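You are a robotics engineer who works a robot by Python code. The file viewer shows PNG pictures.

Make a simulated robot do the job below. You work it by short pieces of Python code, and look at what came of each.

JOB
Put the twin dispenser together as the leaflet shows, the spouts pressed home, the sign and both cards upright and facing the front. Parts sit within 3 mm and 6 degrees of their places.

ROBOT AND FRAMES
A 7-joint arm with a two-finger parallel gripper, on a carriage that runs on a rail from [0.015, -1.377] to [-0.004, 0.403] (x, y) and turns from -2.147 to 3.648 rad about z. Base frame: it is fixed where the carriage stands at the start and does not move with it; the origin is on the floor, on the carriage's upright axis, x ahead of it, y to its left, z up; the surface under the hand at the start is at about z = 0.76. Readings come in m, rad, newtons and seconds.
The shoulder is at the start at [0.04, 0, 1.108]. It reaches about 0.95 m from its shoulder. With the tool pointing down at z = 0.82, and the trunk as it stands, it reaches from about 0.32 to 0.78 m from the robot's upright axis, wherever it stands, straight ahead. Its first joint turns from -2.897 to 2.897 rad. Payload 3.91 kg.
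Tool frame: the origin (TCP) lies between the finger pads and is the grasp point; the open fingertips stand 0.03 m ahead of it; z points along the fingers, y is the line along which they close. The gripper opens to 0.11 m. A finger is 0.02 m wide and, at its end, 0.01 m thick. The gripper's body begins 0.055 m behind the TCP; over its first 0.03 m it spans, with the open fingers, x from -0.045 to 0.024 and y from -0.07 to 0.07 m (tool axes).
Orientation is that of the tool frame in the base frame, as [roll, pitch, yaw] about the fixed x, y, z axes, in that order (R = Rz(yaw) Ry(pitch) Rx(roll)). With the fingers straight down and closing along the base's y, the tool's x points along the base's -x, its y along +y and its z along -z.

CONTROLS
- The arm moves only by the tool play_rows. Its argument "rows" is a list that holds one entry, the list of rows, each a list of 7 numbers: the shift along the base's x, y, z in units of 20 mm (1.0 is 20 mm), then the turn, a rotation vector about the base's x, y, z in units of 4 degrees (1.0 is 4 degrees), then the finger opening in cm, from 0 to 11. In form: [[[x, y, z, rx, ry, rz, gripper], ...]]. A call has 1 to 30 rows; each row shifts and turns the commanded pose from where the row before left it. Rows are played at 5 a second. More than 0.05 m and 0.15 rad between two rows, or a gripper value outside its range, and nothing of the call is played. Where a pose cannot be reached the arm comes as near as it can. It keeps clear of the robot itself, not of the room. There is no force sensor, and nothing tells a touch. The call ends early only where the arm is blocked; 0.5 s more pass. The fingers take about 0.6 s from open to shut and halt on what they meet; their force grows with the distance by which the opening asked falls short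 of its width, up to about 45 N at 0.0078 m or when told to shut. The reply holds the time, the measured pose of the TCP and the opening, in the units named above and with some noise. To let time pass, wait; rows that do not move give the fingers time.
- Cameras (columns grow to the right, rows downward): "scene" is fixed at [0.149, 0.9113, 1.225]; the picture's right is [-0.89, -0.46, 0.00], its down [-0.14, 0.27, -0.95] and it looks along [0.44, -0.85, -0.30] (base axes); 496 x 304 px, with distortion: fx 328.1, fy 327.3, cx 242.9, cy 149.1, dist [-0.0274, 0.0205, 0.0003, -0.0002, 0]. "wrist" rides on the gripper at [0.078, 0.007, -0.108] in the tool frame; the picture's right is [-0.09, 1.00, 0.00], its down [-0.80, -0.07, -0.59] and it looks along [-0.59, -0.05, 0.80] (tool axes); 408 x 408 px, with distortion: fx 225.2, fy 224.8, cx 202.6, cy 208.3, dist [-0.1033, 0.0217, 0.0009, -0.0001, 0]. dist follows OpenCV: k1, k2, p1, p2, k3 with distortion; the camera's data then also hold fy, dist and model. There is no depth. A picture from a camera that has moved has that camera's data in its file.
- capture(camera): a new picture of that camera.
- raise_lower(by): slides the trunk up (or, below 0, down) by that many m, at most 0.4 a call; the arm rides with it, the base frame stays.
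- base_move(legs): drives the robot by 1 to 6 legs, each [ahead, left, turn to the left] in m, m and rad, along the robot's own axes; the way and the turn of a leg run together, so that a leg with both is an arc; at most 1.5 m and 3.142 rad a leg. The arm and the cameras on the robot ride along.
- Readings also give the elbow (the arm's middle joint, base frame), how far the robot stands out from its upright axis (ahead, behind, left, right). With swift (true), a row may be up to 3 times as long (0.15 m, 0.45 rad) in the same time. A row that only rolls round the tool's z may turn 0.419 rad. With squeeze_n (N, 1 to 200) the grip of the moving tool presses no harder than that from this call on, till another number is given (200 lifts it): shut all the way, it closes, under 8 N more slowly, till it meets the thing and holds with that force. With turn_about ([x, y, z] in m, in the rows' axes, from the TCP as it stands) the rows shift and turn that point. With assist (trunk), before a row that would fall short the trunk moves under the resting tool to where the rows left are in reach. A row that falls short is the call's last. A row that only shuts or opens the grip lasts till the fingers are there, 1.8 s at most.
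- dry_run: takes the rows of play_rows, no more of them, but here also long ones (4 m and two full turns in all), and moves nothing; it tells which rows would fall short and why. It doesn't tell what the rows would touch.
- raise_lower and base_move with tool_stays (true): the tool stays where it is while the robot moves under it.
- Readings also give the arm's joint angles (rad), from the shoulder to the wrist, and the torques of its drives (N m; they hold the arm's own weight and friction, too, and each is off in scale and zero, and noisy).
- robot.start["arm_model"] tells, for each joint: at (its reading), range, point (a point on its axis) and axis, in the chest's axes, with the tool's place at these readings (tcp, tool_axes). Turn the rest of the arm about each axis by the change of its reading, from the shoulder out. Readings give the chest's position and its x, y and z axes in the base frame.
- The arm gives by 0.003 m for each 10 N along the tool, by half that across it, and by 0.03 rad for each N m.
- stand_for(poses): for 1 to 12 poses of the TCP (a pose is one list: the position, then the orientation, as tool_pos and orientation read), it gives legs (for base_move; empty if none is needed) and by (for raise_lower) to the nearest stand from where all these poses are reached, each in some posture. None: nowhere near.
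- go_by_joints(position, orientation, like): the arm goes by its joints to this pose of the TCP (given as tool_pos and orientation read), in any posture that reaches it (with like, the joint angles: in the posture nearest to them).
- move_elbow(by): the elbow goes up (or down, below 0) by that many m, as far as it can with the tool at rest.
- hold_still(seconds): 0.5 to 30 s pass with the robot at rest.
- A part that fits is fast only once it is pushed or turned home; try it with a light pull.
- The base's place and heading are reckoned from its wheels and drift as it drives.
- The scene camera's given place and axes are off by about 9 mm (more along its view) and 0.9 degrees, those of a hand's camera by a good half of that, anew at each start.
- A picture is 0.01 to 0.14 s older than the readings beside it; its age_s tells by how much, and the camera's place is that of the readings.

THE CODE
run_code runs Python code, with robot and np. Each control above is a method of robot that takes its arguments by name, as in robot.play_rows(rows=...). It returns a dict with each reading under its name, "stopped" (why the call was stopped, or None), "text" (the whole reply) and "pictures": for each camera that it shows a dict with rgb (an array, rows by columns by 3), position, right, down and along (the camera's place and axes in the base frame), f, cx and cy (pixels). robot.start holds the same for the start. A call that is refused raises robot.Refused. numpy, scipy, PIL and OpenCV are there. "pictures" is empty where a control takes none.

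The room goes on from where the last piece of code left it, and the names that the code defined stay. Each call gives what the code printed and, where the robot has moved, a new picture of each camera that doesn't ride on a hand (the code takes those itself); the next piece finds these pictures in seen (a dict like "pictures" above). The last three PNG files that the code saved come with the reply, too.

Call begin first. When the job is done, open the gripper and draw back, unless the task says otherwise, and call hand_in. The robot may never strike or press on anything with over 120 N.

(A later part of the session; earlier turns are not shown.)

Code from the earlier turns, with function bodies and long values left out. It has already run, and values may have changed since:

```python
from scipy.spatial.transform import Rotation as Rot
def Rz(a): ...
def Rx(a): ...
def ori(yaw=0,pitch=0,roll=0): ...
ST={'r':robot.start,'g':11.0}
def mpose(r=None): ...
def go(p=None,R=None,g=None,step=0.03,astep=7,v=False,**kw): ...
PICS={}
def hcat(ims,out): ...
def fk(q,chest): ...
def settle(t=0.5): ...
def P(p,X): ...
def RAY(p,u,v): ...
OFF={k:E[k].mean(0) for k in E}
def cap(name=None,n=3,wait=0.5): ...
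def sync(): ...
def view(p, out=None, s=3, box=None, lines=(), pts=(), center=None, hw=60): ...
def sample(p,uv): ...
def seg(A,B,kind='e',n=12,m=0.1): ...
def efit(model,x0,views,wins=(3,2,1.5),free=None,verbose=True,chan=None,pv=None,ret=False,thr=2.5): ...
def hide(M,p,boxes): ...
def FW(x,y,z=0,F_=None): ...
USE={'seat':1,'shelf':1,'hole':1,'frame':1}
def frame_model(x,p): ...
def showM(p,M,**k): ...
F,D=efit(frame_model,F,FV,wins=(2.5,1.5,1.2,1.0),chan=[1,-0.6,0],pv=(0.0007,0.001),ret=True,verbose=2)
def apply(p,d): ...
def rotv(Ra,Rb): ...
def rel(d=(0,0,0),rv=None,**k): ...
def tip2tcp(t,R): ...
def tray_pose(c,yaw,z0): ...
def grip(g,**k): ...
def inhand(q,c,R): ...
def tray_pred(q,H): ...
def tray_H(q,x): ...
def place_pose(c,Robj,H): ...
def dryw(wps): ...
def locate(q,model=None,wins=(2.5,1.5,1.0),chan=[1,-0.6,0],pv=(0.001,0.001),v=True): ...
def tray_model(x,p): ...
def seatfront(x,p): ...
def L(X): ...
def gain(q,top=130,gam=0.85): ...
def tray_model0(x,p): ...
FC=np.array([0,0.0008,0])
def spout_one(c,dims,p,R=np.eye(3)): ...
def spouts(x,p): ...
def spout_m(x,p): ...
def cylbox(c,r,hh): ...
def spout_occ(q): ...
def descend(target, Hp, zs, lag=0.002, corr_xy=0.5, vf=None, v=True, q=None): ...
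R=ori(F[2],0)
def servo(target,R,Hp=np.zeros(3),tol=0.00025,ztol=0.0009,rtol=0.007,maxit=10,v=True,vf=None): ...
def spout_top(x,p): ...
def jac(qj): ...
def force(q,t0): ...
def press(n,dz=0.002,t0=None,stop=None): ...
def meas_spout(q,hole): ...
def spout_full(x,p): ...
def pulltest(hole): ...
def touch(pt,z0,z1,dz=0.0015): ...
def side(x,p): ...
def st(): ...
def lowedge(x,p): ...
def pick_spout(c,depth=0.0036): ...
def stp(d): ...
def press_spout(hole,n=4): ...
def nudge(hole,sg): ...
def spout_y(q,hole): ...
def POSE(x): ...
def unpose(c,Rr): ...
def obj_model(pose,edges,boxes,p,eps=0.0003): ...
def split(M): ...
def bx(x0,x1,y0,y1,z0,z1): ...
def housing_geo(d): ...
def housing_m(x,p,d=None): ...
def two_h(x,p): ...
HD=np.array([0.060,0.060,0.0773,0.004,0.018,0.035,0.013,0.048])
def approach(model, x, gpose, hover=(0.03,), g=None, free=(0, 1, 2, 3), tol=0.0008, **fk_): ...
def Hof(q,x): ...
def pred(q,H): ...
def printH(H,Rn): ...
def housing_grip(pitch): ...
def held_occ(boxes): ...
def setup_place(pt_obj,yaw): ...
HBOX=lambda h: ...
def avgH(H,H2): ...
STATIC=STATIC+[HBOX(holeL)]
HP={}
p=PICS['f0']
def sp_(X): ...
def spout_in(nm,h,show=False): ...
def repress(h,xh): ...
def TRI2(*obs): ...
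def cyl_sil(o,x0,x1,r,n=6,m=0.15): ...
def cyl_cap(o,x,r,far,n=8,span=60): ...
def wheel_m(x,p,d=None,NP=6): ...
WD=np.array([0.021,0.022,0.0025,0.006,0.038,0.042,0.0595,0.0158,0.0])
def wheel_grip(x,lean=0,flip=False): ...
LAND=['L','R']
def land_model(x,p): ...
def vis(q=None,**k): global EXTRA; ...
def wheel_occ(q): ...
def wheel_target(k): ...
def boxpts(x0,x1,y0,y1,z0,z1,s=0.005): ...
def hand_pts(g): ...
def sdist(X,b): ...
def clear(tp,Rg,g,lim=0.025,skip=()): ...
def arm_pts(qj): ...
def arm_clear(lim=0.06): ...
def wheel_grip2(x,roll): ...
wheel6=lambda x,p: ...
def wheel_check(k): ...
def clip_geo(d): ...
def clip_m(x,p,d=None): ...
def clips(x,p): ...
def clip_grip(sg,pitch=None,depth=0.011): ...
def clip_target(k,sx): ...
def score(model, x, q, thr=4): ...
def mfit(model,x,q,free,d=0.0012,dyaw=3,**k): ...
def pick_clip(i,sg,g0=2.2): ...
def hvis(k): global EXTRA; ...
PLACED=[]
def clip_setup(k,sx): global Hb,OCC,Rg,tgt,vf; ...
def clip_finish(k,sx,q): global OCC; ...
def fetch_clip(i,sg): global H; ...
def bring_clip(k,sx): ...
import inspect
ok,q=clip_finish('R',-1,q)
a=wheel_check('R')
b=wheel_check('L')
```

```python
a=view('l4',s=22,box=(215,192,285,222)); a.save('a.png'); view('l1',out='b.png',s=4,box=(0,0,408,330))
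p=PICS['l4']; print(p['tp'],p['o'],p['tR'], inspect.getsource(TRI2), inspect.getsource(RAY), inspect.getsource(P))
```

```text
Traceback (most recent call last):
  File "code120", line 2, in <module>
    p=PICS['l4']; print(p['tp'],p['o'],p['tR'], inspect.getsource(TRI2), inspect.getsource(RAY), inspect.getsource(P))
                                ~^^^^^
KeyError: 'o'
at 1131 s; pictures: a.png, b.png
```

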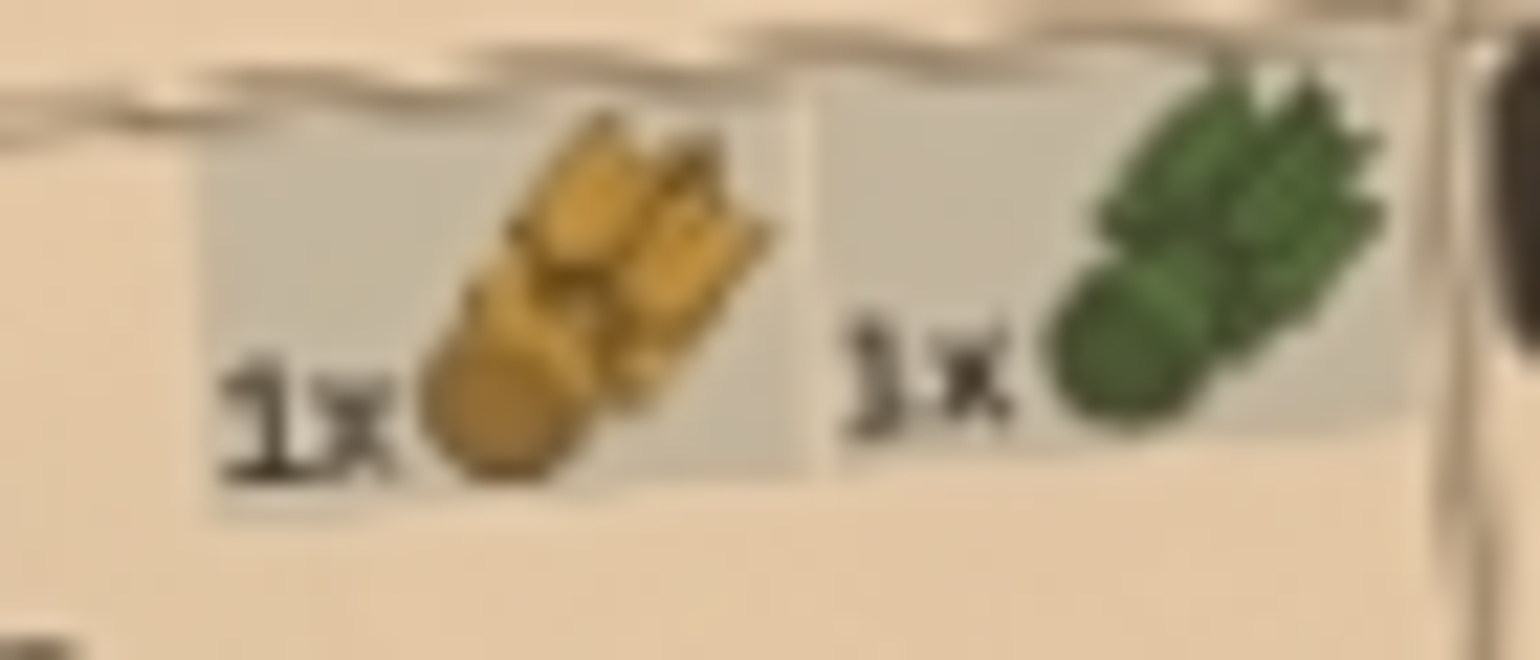

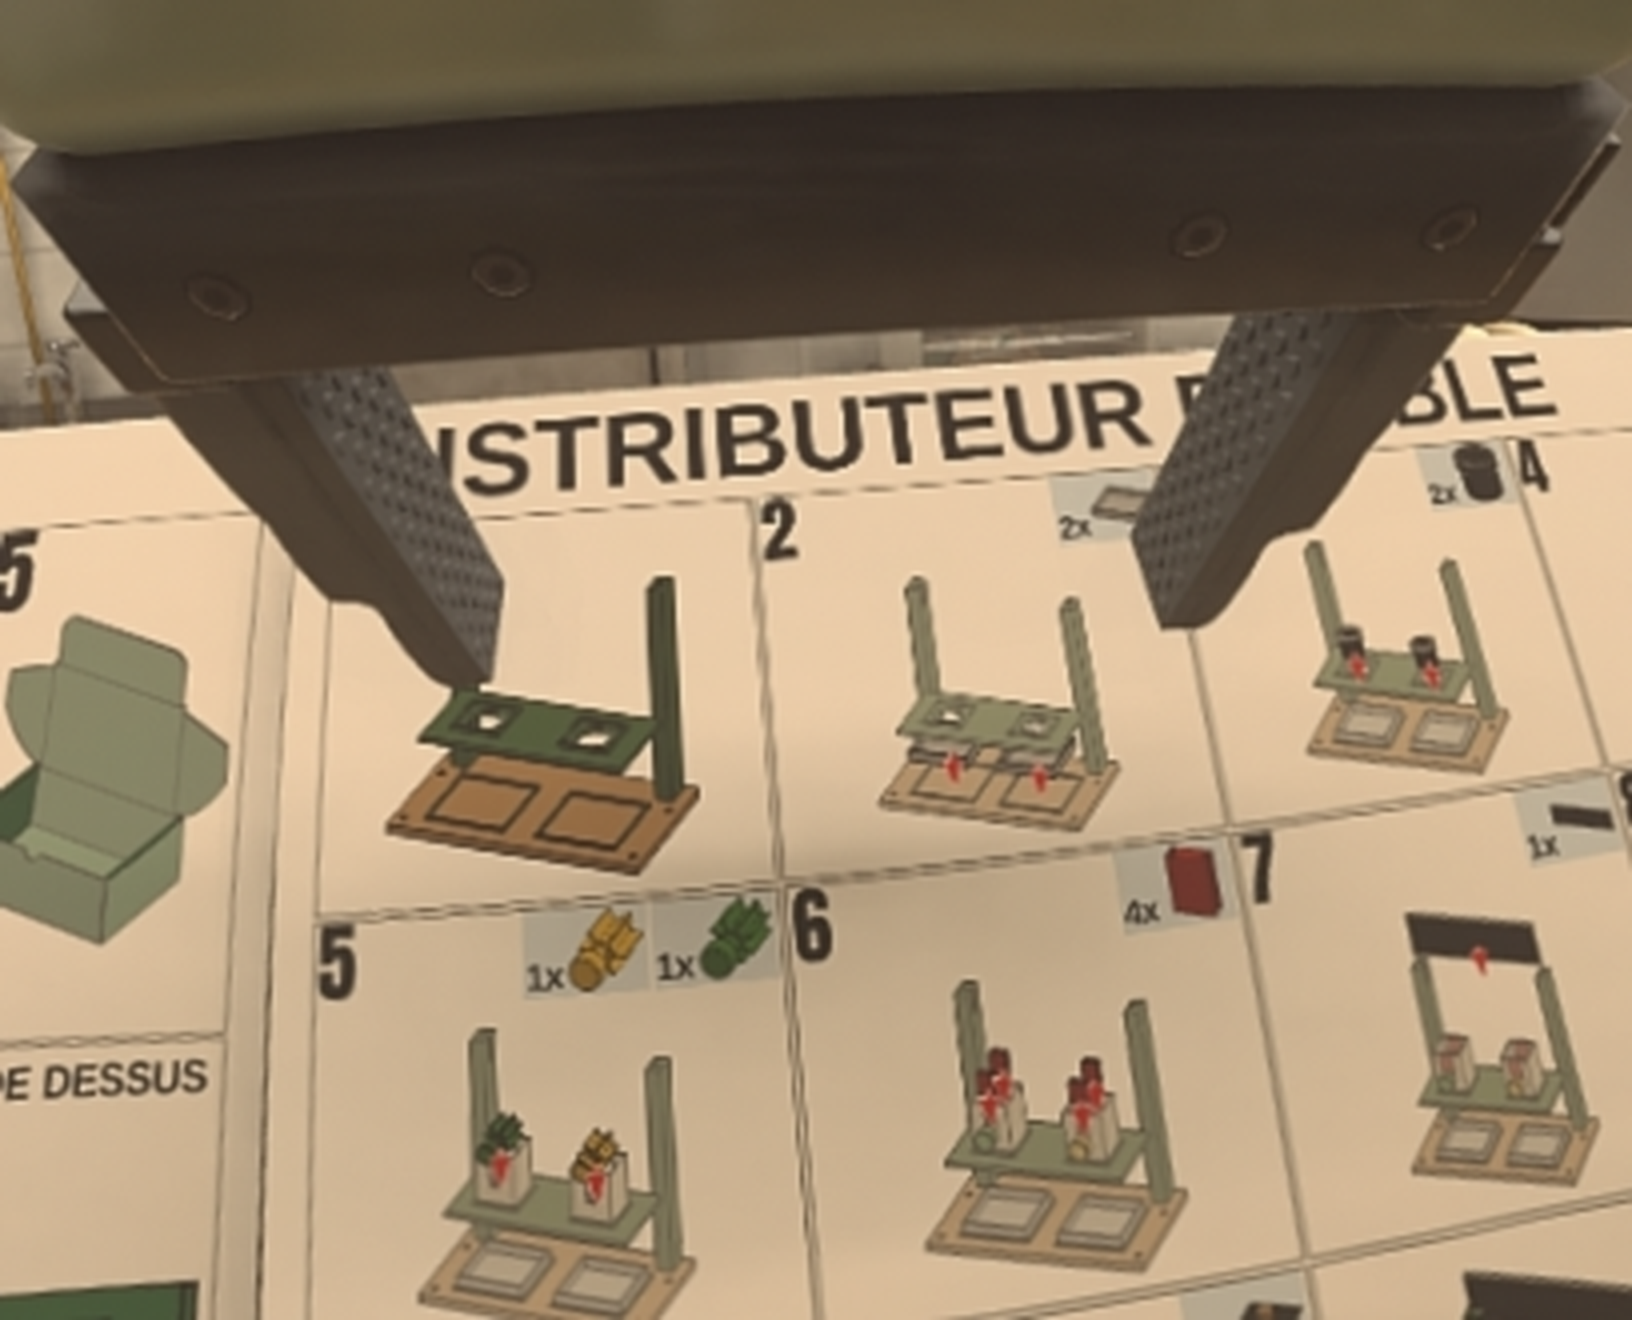

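```python
print(WD,HD)
ims=[]
for k,NP,ph in(('L',8,22.5),('R',6,0)):
    q=PICS['top'+k]; t=wheel_target(k)+[0.0005,-0.0003,0]; row=[]
    for d in(0,4,8):
        Ls=[]
        for j in range(NP):
            Q=Rx(ph+d+360/NP*j)
            if (Q@[0,1,0])[2]<-0.1: continue
            Ls.append(([t+Rz(F[2])@Q@np.array(v) for v in([-WD[0],WD[1],0],[WD[0],WD[1],0])],'blue'))
        row.append(view(gain(q,200),s=9,center=t+[0.005,0,0.015],hw=(30,30),lines=Ls))
    hcat(row,'a.png' if k=='L' else 'b.png')
```

```text
[0.021  0.022  0.0025 0.006  0.038  0.042  0.0595 0.0158 0.    ] [0.06   0.06   0.0773 0.004  0.018  0.035  0.013  0.048 ]
at 1131 s; pictures: a.png, b.png
```

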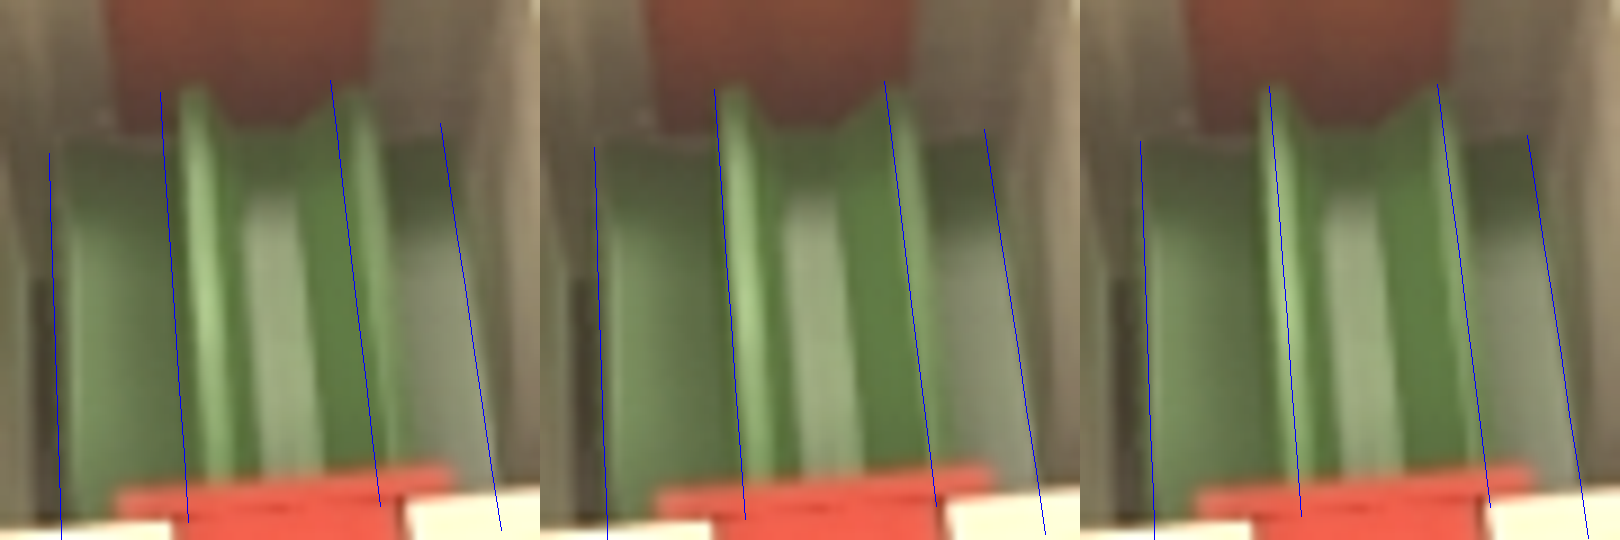

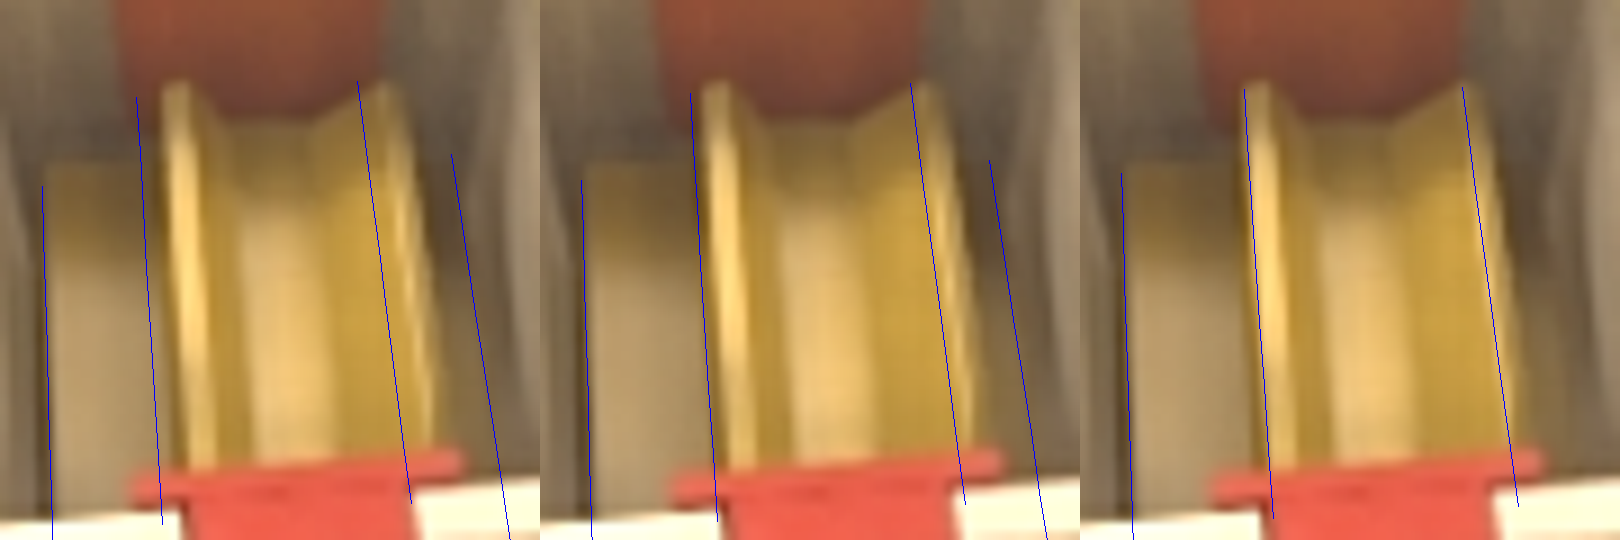

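```python
def phase(k,q):
    NP,ph=(8,22.5) if k=='L' else (6,0); t=wheel_target(k)+[0.0005,-0.0003,0]; ds=np.arange(-14,16,0.5); sc=[]
    for d in ds:
        s=0
        for a in(90-180/NP,90+180/NP):
            X=np.array([t+Rz(F[2])@Rx(a+d)@np.array([xx,WD[1],0]) for xx in np.linspace(-0.008,0.012,15)]); s+=sample(q,P(q,X)).mean()
        sc.append(s)
    return ds[np.argmax(sc)]
print([phase(k,PICS['top'+k]) for k in 'LR'])
def turn_knob(k,d):
    x=np.array([*(wheel_target(k)+[0.0005,-0.0003,0]),F[2],0,0]); tp,Rg=wheel_grip2(x,d/2); Hk=np.array([0,0,0.023])+FC; kc=tp+Rg@Hk
    print(clear(tp,Rg,0.045,0.012,skip=['knob'+k]))
    go([tp[0],tp[1],1.03],Rg,g=4.5); sync(); go(tp+[0,0,0.03],Rg); go(tp,Rg,step=0.01)
    q=servo(kc,Rg,Hk,tol=0.0004,maxit=5)
    print('grip',grip(0,squeeze_n=8)); settle(0.4)
    ax=Rz(F[2])@[1,0,0]; Rd=Rot.from_rotvec(-ax*np.radians(d)).as_matrix(); c0=ST['p']+ST['R']@Hk
    for i in range(4):
        Rn=Rot.from_rotvec(-ax*np.radians(d/4)).as_matrix()@ST['R']; go(c0-Rn@Hk,Rn)
    q=cap(); print('g',q['g'],'rolled',np.round(np.degrees(rotv(q['tR'],Rg)),1))
    grip(3.6); settle(0.3); grip(4.5); rel([0,0,0.07],step=0.015); sync()
    go(HP[k][:3]+[0.005,0,0.06],R); q=vis(cap(n=5)); PICS['top'+k]=q; print('phase',phase(k,q))
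    return view(gain(q,200),s=7,center=wheel_target(k)+[-0.01,0,0.01],hw=(55,65))
turn_knob('L',9).save('a.png')
```

```text
[np.float64(7.5), np.float64(9.5)]
[(9, 'fing', 'hL'), (10, 'tips', 'hL')]
  servo 0 [ 1.14  0.09 -0.09] [ 0.19  0.15 -0.1 ]
  servo 5 [-0.19 -0.34 -0.36] [ 0.19  0.09 -0.06]
grip 0.0307
Traceback (most recent call last):
  File "code122", line 23, in <module>
    turn_knob('L',9).save('a.png')
    ~~~~~~~~~^^^^^^^
  File "code122", line 15, in turn_knob
    print('grip',grip(0,squeeze_n=8)); settle(0.4)
                                       ~~~~~~^^^^^
  File "code12", line 4, in settle
    ST['r']=robot.hold_still(seconds=t)
            ~~~~~~~~~~~~~~~~^^^^^^^^^^^
Refused: 0.4 is not a number from 0.5 to 30
at 1142 s; pictures: scene
```

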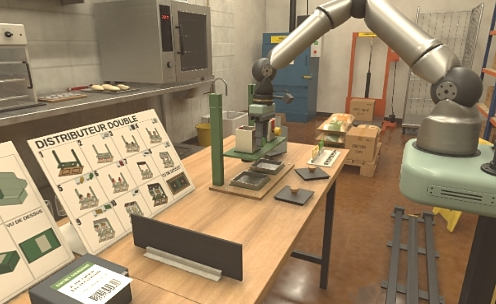

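```python
def knob_a(k,d):
    x=np.array([*(wheel_target(k)+[0.0005,-0.0003,0]),F[2],0,0]); tp,Rg=wheel_grip2(x,d/2); Hk=np.array([0,0,0.023])+FC; kc=tp+Rg@Hk
    go([tp[0],tp[1],1.03],Rg,g=4.5); sync(); go(tp+[0,0,0.03],Rg); go(tp,Rg,step=0.01)
    q=servo(kc,Rg,Hk,tol=0.0004,maxit=5); print('grip',grip(0,squeeze_n=8))
def knob_b(k,d):
    Hk=np.array([0,0,0.023])+FC; q0=cap()
    ax=Rz(F[2])@[1,0,0]; c0=ST['p']+ST['R']@Hk
    for i in range(4):
        Rn=Rot.from_rotvec(-ax*np.radians(d/4)).as_matrix()@ST['R']; go(c0-Rn@Hk,Rn)
    q=cap(); print('g',q['g'],'rolled',np.round(np.degrees(rotv(q['tR'],q0['tR'])),1),np.round((q['tp']+q['tR']@Hk-q0['tp']-q0['tR']@Hk)*1000,1))
    grip(3.6); settle(0.5); grip(4.5); rel([0,0,0.07],step=0.015); sync()
    go(HP[k][:3]+[0.005,0,0.06],R); q=vis(cap(n=5)); PICS['top'+k]=q; print('phase',phase(k,q))
    return view(gain(q,200),s=7,center=wheel_target(k)+[-0.01,0,0.01],hw=(55,65))
knob_b('L',8).save('a.png')
```

```text
g 0.0307 rolled [-7.9 -0.3  0.1] [1.5 0.  0.4]
phase -0.5
at 1151 s; pictures: scene, a.png
```

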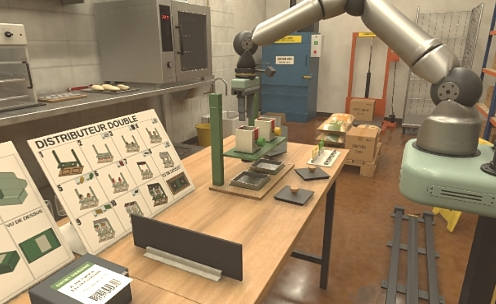

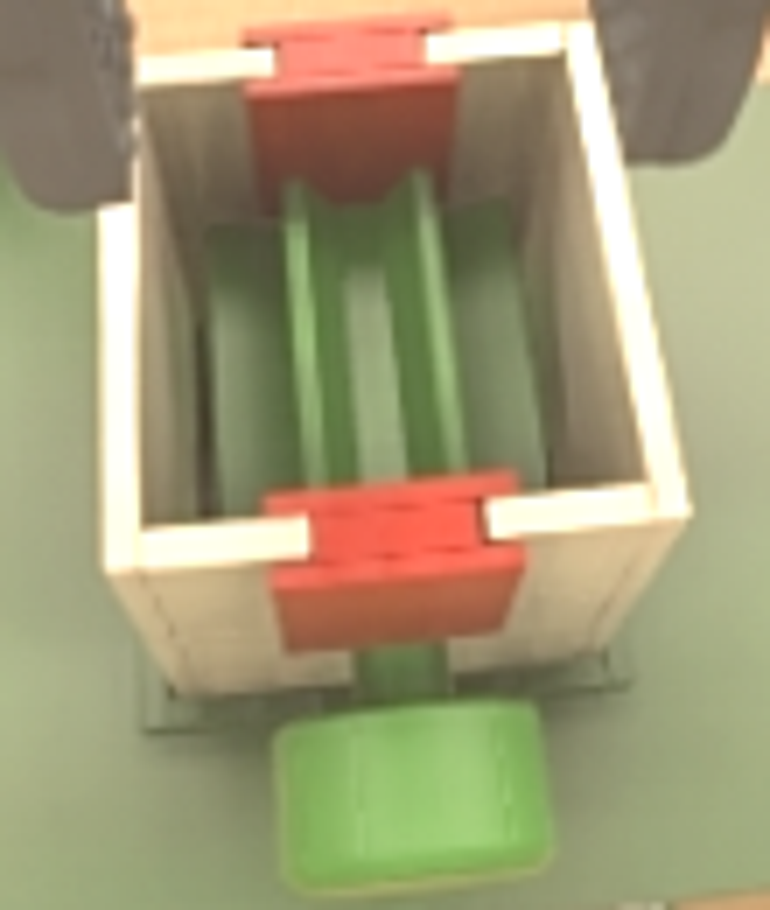

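```python
go([0.59,-0.09,1.04],R); knob_a('R',10); im=knob_b('R',10)
def wheel_pos(k):
    q=PICS['top'+k]; tgt=wheel_target(k); NP,ph=(8,22.5) if k=='L' else (6,0)
    c,Rr=POSE(HP[k]); hb=[(c+Rr@bc,HP[k][3],np.array(hh)+0.0005) for bc,hh in housing_geo(HD)[1]]+PLACED
    m=lambda x,p:hide(wheel_m(x,p,None,NP),p,hb)
    x=efit(m,[*tgt,F[2],0,ph+phase(k,q)],[q],thr=3,wins=(2.5,1.5,1),free=[0,1,3,5],verbose=False); print(k,'wheel rel mm',np.round((x[:3]-tgt)*1000,2),np.round(x[3:],1),phase(k,q))
    return showM(gain(q,200),m(x,q),s=7,center=tgt+[-0.01,0,0.01],hw=(55,65))
go([0.6,-0.09,1.04],R); go(HP['L'][:3]+[0.005,0,0.06],R); PICS['topL']=vis(cap(n=5))
hcat([wheel_pos('L'),wheel_pos('R')],'a.png')
```

```text
servo 0 [-0.25  1.51 -0.95] [-0.21  0.14 -0.08]
  servo 3 [0.03 0.12 0.5 ] [-0.24  0.11 -0.09]
grip 0.0314
g 0.0314 rolled [-9.8 -0.2 -0.4] [ 0.3 -0.2  0.6]
phase 2.0
L wheel rel mm [ 1.31 -0.32  0.  ] [ 0.5  0.  21.8] 0.0
R wheel rel mm [ 1.52 -0.48  0.  ] [0.2 0.  3.2] 2.0
at 1173 s; pictures: scene, a.png
```

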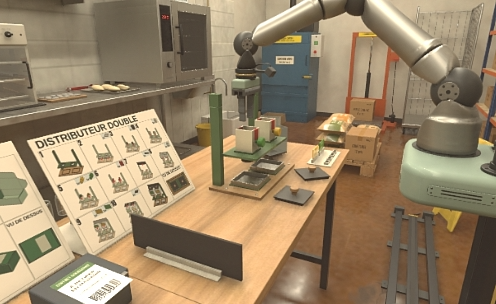

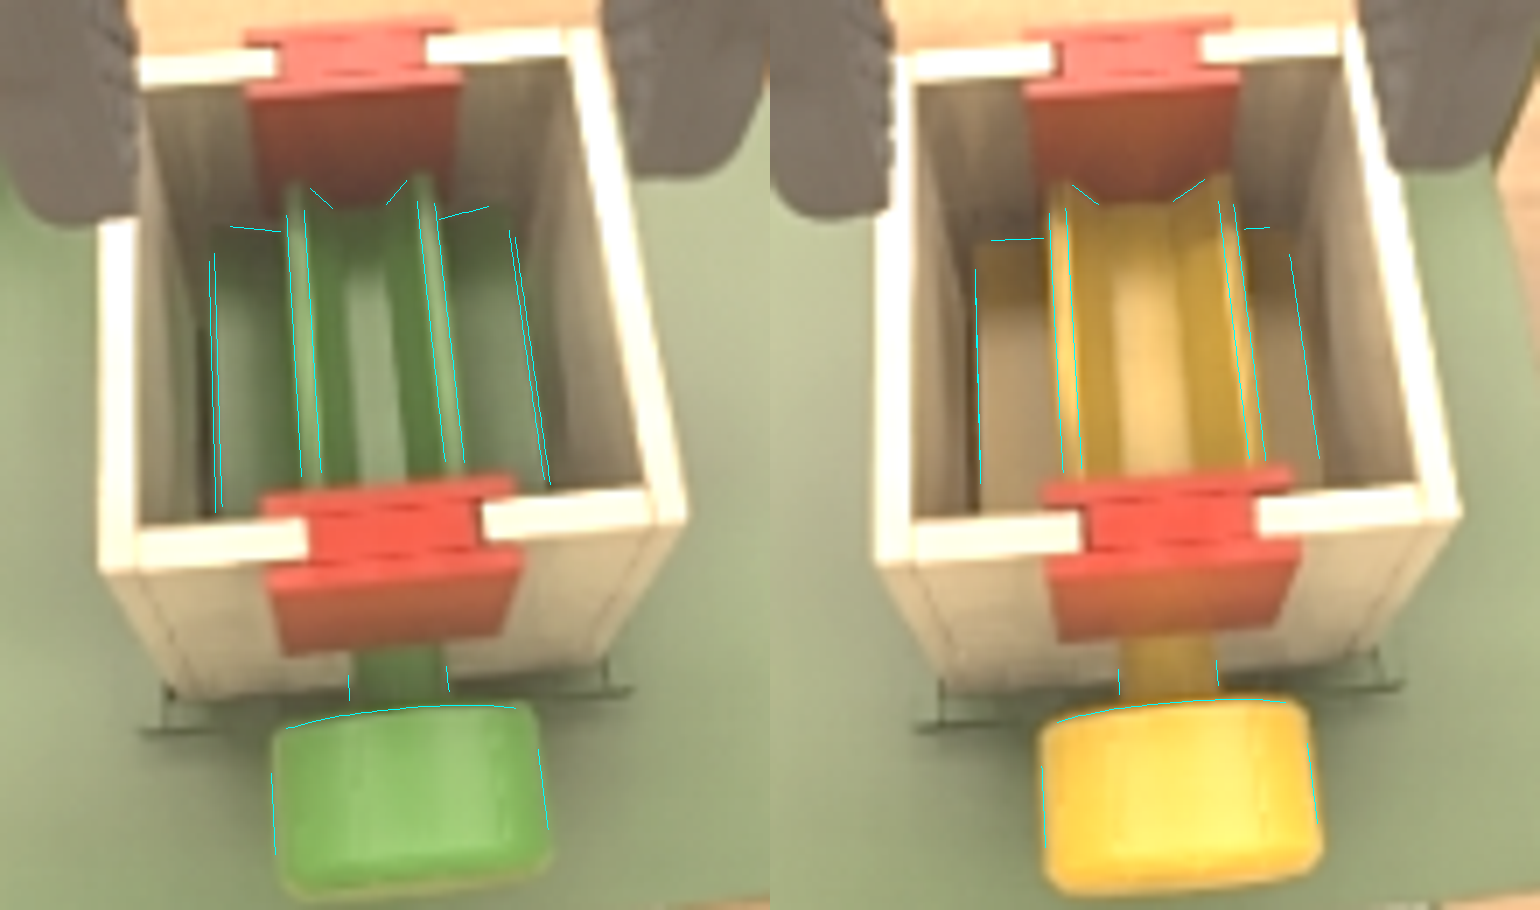

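```python
go([0.6,-0.02,1.14],R,g=9); sync()
ims=[]
for k,s in(('L',1),('R',-1)):
    c=FW(0.078,s*0.14,1.08); row=[]
    for j,(yaw,pitch,off) in enumerate([(0,0,-0.03),(s*45,0,-0.01),(s*90,0,0.0),(s*90,0,0.05)]):
        Rg=ori(F[2]+yaw,pitch); tp=c+[0,0,0.05]+Rz(F[2]+yaw)@[off,0,0]
        assert not clear(tp,Rg,0.09,0.012),clear(tp,Rg,0.09,0.012)
        go(tp,Rg); q=cap('post%s%d'%(k,j),n=5); row.append(view(gain(q,200),s=7,center=c-[0,0,0.01],hw=(30,45)))
    hcat(row,'a.png' if k=='L' else 'b.png'); go(c+[-0.03,0,0.06],R)
print(F); print(LAND,USE,STATIC)
```

```text
[ 0.6118 -0.091   0.7864  0.7724 -0.01    0.075   0.1008  0.0043  0.0028  0.8849 -0.0629  0.0617  0.14    0.0222  0.062   0.0618  0.0031  0.0054]
['L', 'R'] {'seat': 0, 'shelf': 1, 'hole': 0, 'frame': 1} [(array([ 0.6008, -0.0161,  0.7814]), np.float64(0.7864316780831664), [0.052, 0.052, 0.01]), (array([ 0.6028, -0.1662,  0.7814]), np.float64(0.7864316780831664), [0.052, 0.052, 0.01]), (array([ 0.6128, -0.166 ,  0.8909]), 0, [0.025705, 0.007155, 0.007]), (array([ 0.6128, -0.166 ,  0.8909]), 30, [0.025705, 0.007155, 0.007]), (array([ 0.6128, -0.166 ,  0.8909]), 60, [0.025705, 0.007155, 0.007]), (array([ 0.6128, -0.166 ,  0.8909]), 90, [0.025705, 0.007155, 0.007]), (array([ 0.6128, -0.166 ,  0.8909]), 120, [0.025705, 0.007155, 0.007]), (array([ 0.6128, -0.166 ,  0.8909]), 150, [0.025705, 0.007155, 0.007]), (array([ 0.6108, -0.016 ,  0.8909]), 0, [0.025705, 0.007155, 0.007]), (array([ 0.6108, -0.016 ,  0.8909]), 30, [0.025705, 0.007155, 0.007]), (array([ 0.6108, -0.016 ,  0.8909]), 60, [0.025705, 0.007155, 0.007]), (array([ 0.6108, -0.016 ,  0.8909]), 90, [0.025705, 0.007155, 0.007]), (array([ 0.6108, -0.016 ,  0.8909]), 120, [0.025705, 0.007155, 0.007]), (array([ 0.6108, -0.016 ,  0.8909]), 150, [0.025705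, 0.007155, 0.007]), (array([ 0.6128, -0.166 ,  0.9235]), np.float64(0.7864316780831664), [0.031, 0.031, np.float64(0.03965)]), (array([ 0.6108, -0.016 ,  0.9235]), np.float64(0.7864316780831664), [0.031, 0.031, np.float64(0.03965)]), (array([ 0.6107, -0.0164,  0.9206]), np.float64(0.7864316780831664), array([0.0225, 0.0225, 0.0225])), (array([ 0.5602, -0.0171,  0.9206]), np.float64(0.7864316780831664), array([0.01  , 0.0165, 0.0165])), (array([ 0.6124, -0.1659,  0.9206]), np.float64(0.7864316780831664), array([0.0225, 0.0225, 0.0225])), (array([ 0.5619, -0.1666,  0.9206]), np.float64(0.7864316780831664), array([0.01  , 0.0165, 0.0165])), (array([ 0.6387, -0.016 ,  0.9451]), np.float64(0.7864316780831664), [0.0052, 0.0135, 0.018]), (array([ 0.5827, -0.0169,  0.9451]), np.float64(0.7864316780831664), [0.0052, 0.0135, 0.018]), (array([ 0.6404, -0.1656,  0.9451]), np.float64(0.7864316780831664), [0.0052, 0.0135, 0.018]), (array([ 0.5845, -0.1668,  0.9451]), np.float64(0.7864316780831664), [0.0052, 0.0135, 0.018])]
at 1198 s; pictures: scene, a.png, b.png
```

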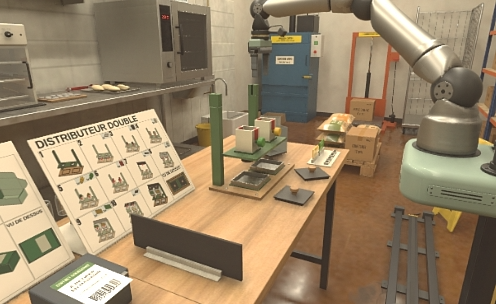

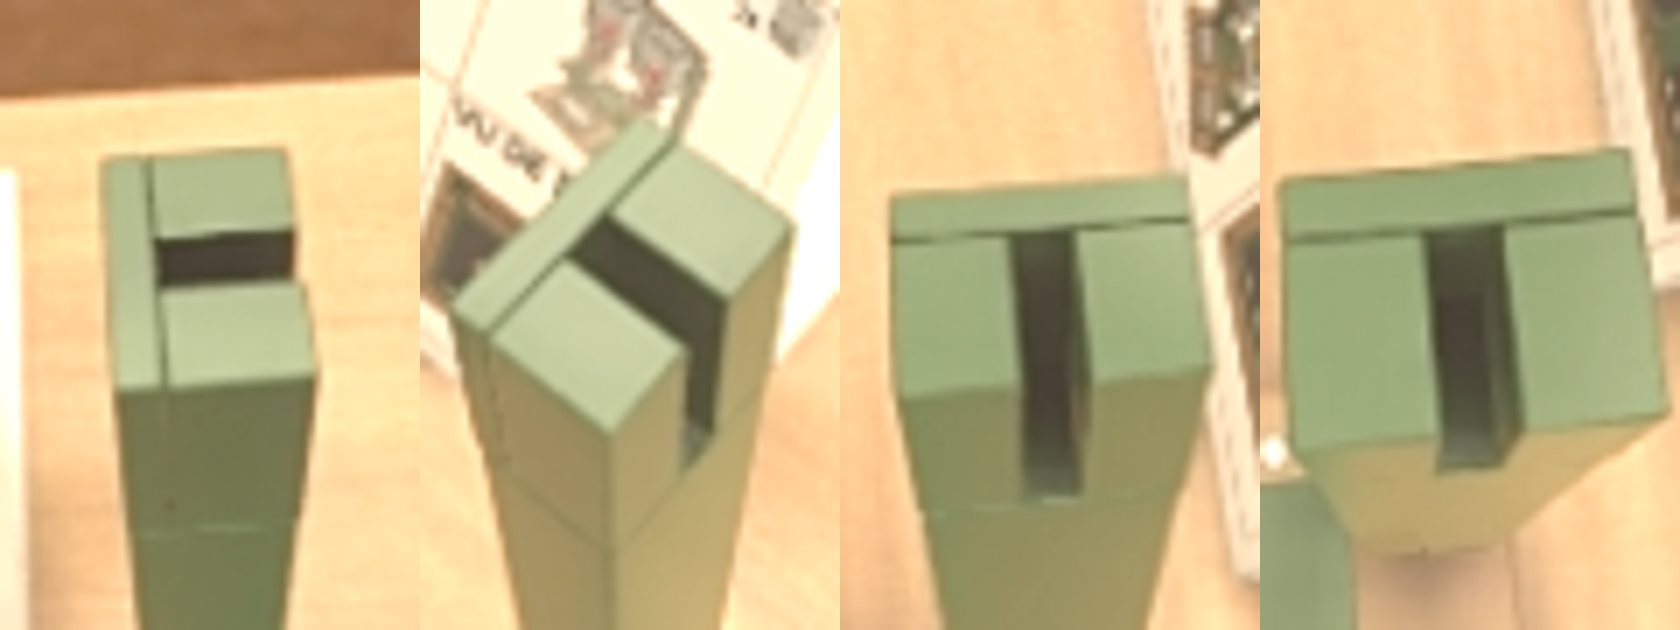

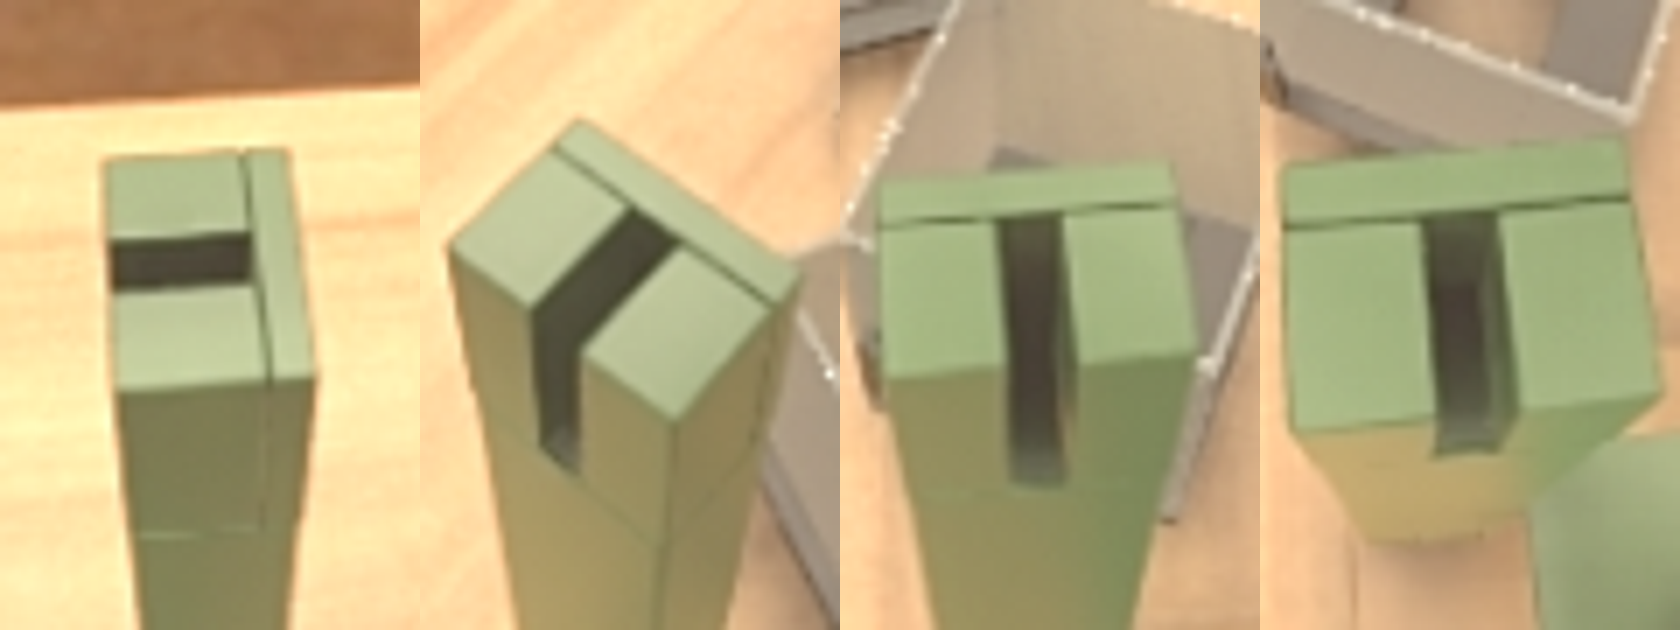

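```python
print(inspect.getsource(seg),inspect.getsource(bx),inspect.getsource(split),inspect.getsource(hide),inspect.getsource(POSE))
def post_geo(x,s):
    a,yi,yo,ye,sw,dp=x[6:12]; a=a/2; w=sw/2; E=[]
    S=lambda A,B,n=5,k='e':E.append(seg([A[0],s*A[1],A[2]],[B[0],s*B[1],B[2]],k,n=n,m=0.15))
    S([-a,yo,0],[a,yo,0],8)
    for sx in(1,-1):
        S([sx*a,yi,0],[sx*a,yo,0],6); S([sx*w,yi,0],[sx*w,ye,0],6); S([sx*w,yi,0],[sx*a,yi,0],3)
        S([sx*w,yi,0],[sx*w,yi,-dp],5); S([sx*a,yi,0],[sx*a,yi,-0.1],10); S([sx*a,yo,0],[sx*a,yo,-0.1],10)
    S([-w,ye,0],[w,ye,0],3); S([-w,yi,-dp],[w,yi,-dp],3)
    b=lambda x0,x1,y0,y1,z0,z1: bx(x0,x1,min(s*y0,s*y1),max(s*y0,s*y1),z0,z1)
    return E,[b(-a,-w,yi,yo,-dp-0.001,0),b(w,a,yi,yo,-dp-0.001,0),b(-a,a,ye,yo,-dp-0.001,0),b(-a,a,yi,yo,-0.3,-dp)]
def post_m(x,p,sides=(1,-1)):
    out=[]
    for s in sides:
        E,B=post_geo(x,s); out+=split(obj_model(x[:6],E,B,p))
    return out
x0=np.array([*FW(0.078,0,1.08),F[2],0,0,0.034,0.128,0.152,0.146,0.0075,0.03])
V=['post%s%d'%(k,j) for k in'LR' for j in range(4)]
mm=lambda x,p:post_m(x,p,(1,) if p['tp'][1]>-0.09 else (-1,))
PO,D=efit(mm,x0,V,free=[0,1,2,3,6,7,8,9,10,11],wins=(3,2,1.5,1),pv=(0.0005,0.001),ret=True,verbose=2,thr=4); print(np.round(D*1000,2)); print(L(PO[:3]))
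hcat([showM(apply(PICS[v],d),mm(PO,PICS[v]),s=7,center=FW(0.078,0.14,1.07),hw=(30,45)) for v,d in zip(V[:4],D[:4])],'a.png')
hcat([showM(apply(PICS[v],d),mm(PO,PICS[v]),s=7,center=FW(0.078,-0.14,1.07),hw=(30,45)) for v,d in zip(V[4:],D[4:])],'b.png')
```

```text
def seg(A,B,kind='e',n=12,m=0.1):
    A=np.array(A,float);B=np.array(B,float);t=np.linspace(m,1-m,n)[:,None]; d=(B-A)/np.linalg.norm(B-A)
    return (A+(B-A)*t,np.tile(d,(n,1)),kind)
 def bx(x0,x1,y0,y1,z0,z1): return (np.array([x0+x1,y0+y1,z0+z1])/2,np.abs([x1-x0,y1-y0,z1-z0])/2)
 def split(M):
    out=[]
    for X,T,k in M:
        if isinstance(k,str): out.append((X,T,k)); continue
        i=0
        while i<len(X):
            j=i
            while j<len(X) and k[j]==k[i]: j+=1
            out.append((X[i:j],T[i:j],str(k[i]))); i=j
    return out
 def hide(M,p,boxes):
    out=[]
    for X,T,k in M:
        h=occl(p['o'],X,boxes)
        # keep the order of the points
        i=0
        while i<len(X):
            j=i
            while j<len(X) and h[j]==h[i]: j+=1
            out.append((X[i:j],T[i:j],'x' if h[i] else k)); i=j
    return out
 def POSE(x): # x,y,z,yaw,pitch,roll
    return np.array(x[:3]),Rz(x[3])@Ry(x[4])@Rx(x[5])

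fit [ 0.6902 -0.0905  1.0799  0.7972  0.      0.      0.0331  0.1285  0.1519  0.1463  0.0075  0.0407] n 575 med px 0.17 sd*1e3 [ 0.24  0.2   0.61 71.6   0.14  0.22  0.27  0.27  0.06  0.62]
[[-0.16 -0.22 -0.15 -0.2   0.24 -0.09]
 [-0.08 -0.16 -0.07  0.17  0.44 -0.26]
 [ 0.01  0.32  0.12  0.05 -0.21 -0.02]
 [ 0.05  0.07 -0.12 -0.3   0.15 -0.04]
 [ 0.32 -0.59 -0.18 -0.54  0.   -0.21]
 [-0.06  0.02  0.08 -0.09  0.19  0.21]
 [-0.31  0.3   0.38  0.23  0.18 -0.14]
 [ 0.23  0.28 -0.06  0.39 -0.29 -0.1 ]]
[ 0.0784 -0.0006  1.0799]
at 1198 s; pictures: a.png, b.png
```

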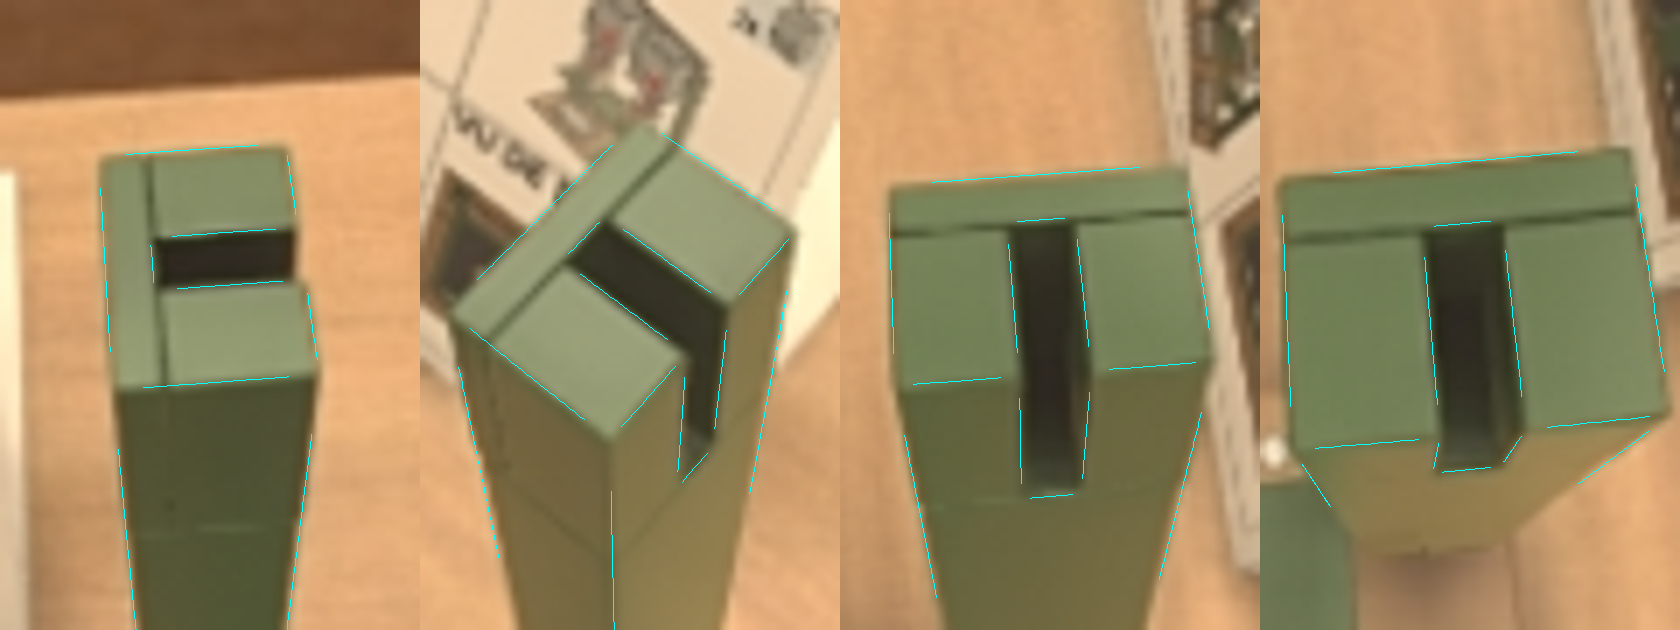

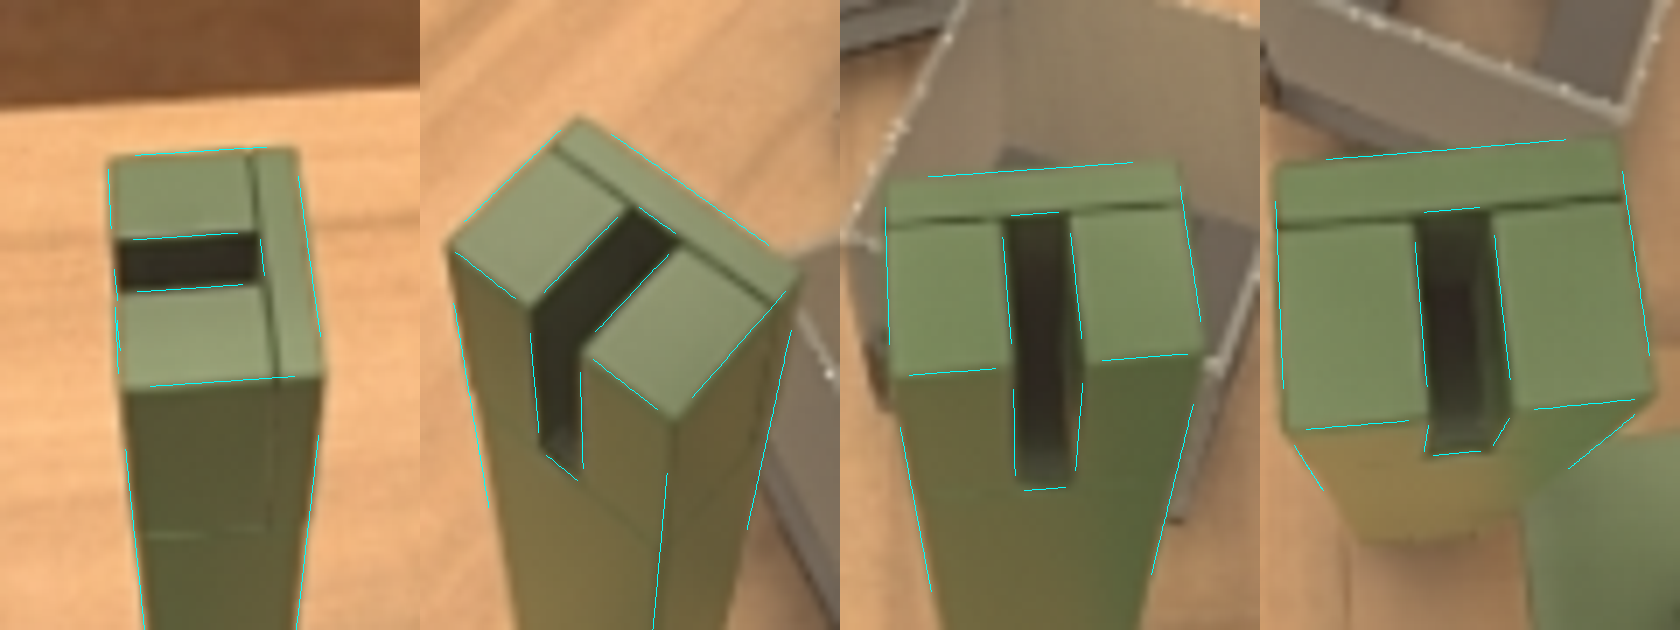

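```python
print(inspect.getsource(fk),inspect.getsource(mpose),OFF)
go([0.56,-0.05,1.16],R,g=9); go([0.53,0.25,1.08],ori(45,0)); 
W=[([0.55,0.38,0.93],ori(90,10)),([0.45,0.38,0.92],ori(90,10)),([0.63,0.36,0.93],ori(70,15))]
print(dryw(W)); print(dryw([([0.515,0.425,0.95],ori(0,-20)),([0.515,0.425,0.86],ori(0,-20))]))
go([0.55,0.33,0.98],ori(90,10)); q=cap('sg0',n=5); view(q,out='a.png',s=4)
```

```text
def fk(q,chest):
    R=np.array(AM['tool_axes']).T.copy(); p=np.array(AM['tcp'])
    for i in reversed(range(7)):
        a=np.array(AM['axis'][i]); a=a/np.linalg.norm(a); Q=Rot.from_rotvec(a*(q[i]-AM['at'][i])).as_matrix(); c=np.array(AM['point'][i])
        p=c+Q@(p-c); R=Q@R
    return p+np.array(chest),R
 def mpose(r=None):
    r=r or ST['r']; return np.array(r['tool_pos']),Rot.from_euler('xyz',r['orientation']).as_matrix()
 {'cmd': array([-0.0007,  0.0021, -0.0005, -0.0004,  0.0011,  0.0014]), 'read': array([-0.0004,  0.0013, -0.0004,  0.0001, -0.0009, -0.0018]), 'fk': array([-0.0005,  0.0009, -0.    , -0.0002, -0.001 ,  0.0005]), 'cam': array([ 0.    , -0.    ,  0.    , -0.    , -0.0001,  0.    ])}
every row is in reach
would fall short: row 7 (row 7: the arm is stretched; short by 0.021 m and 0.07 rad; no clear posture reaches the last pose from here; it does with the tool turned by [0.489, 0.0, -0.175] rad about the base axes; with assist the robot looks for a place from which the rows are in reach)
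at 1205 s; pictures: scene, a.png
```

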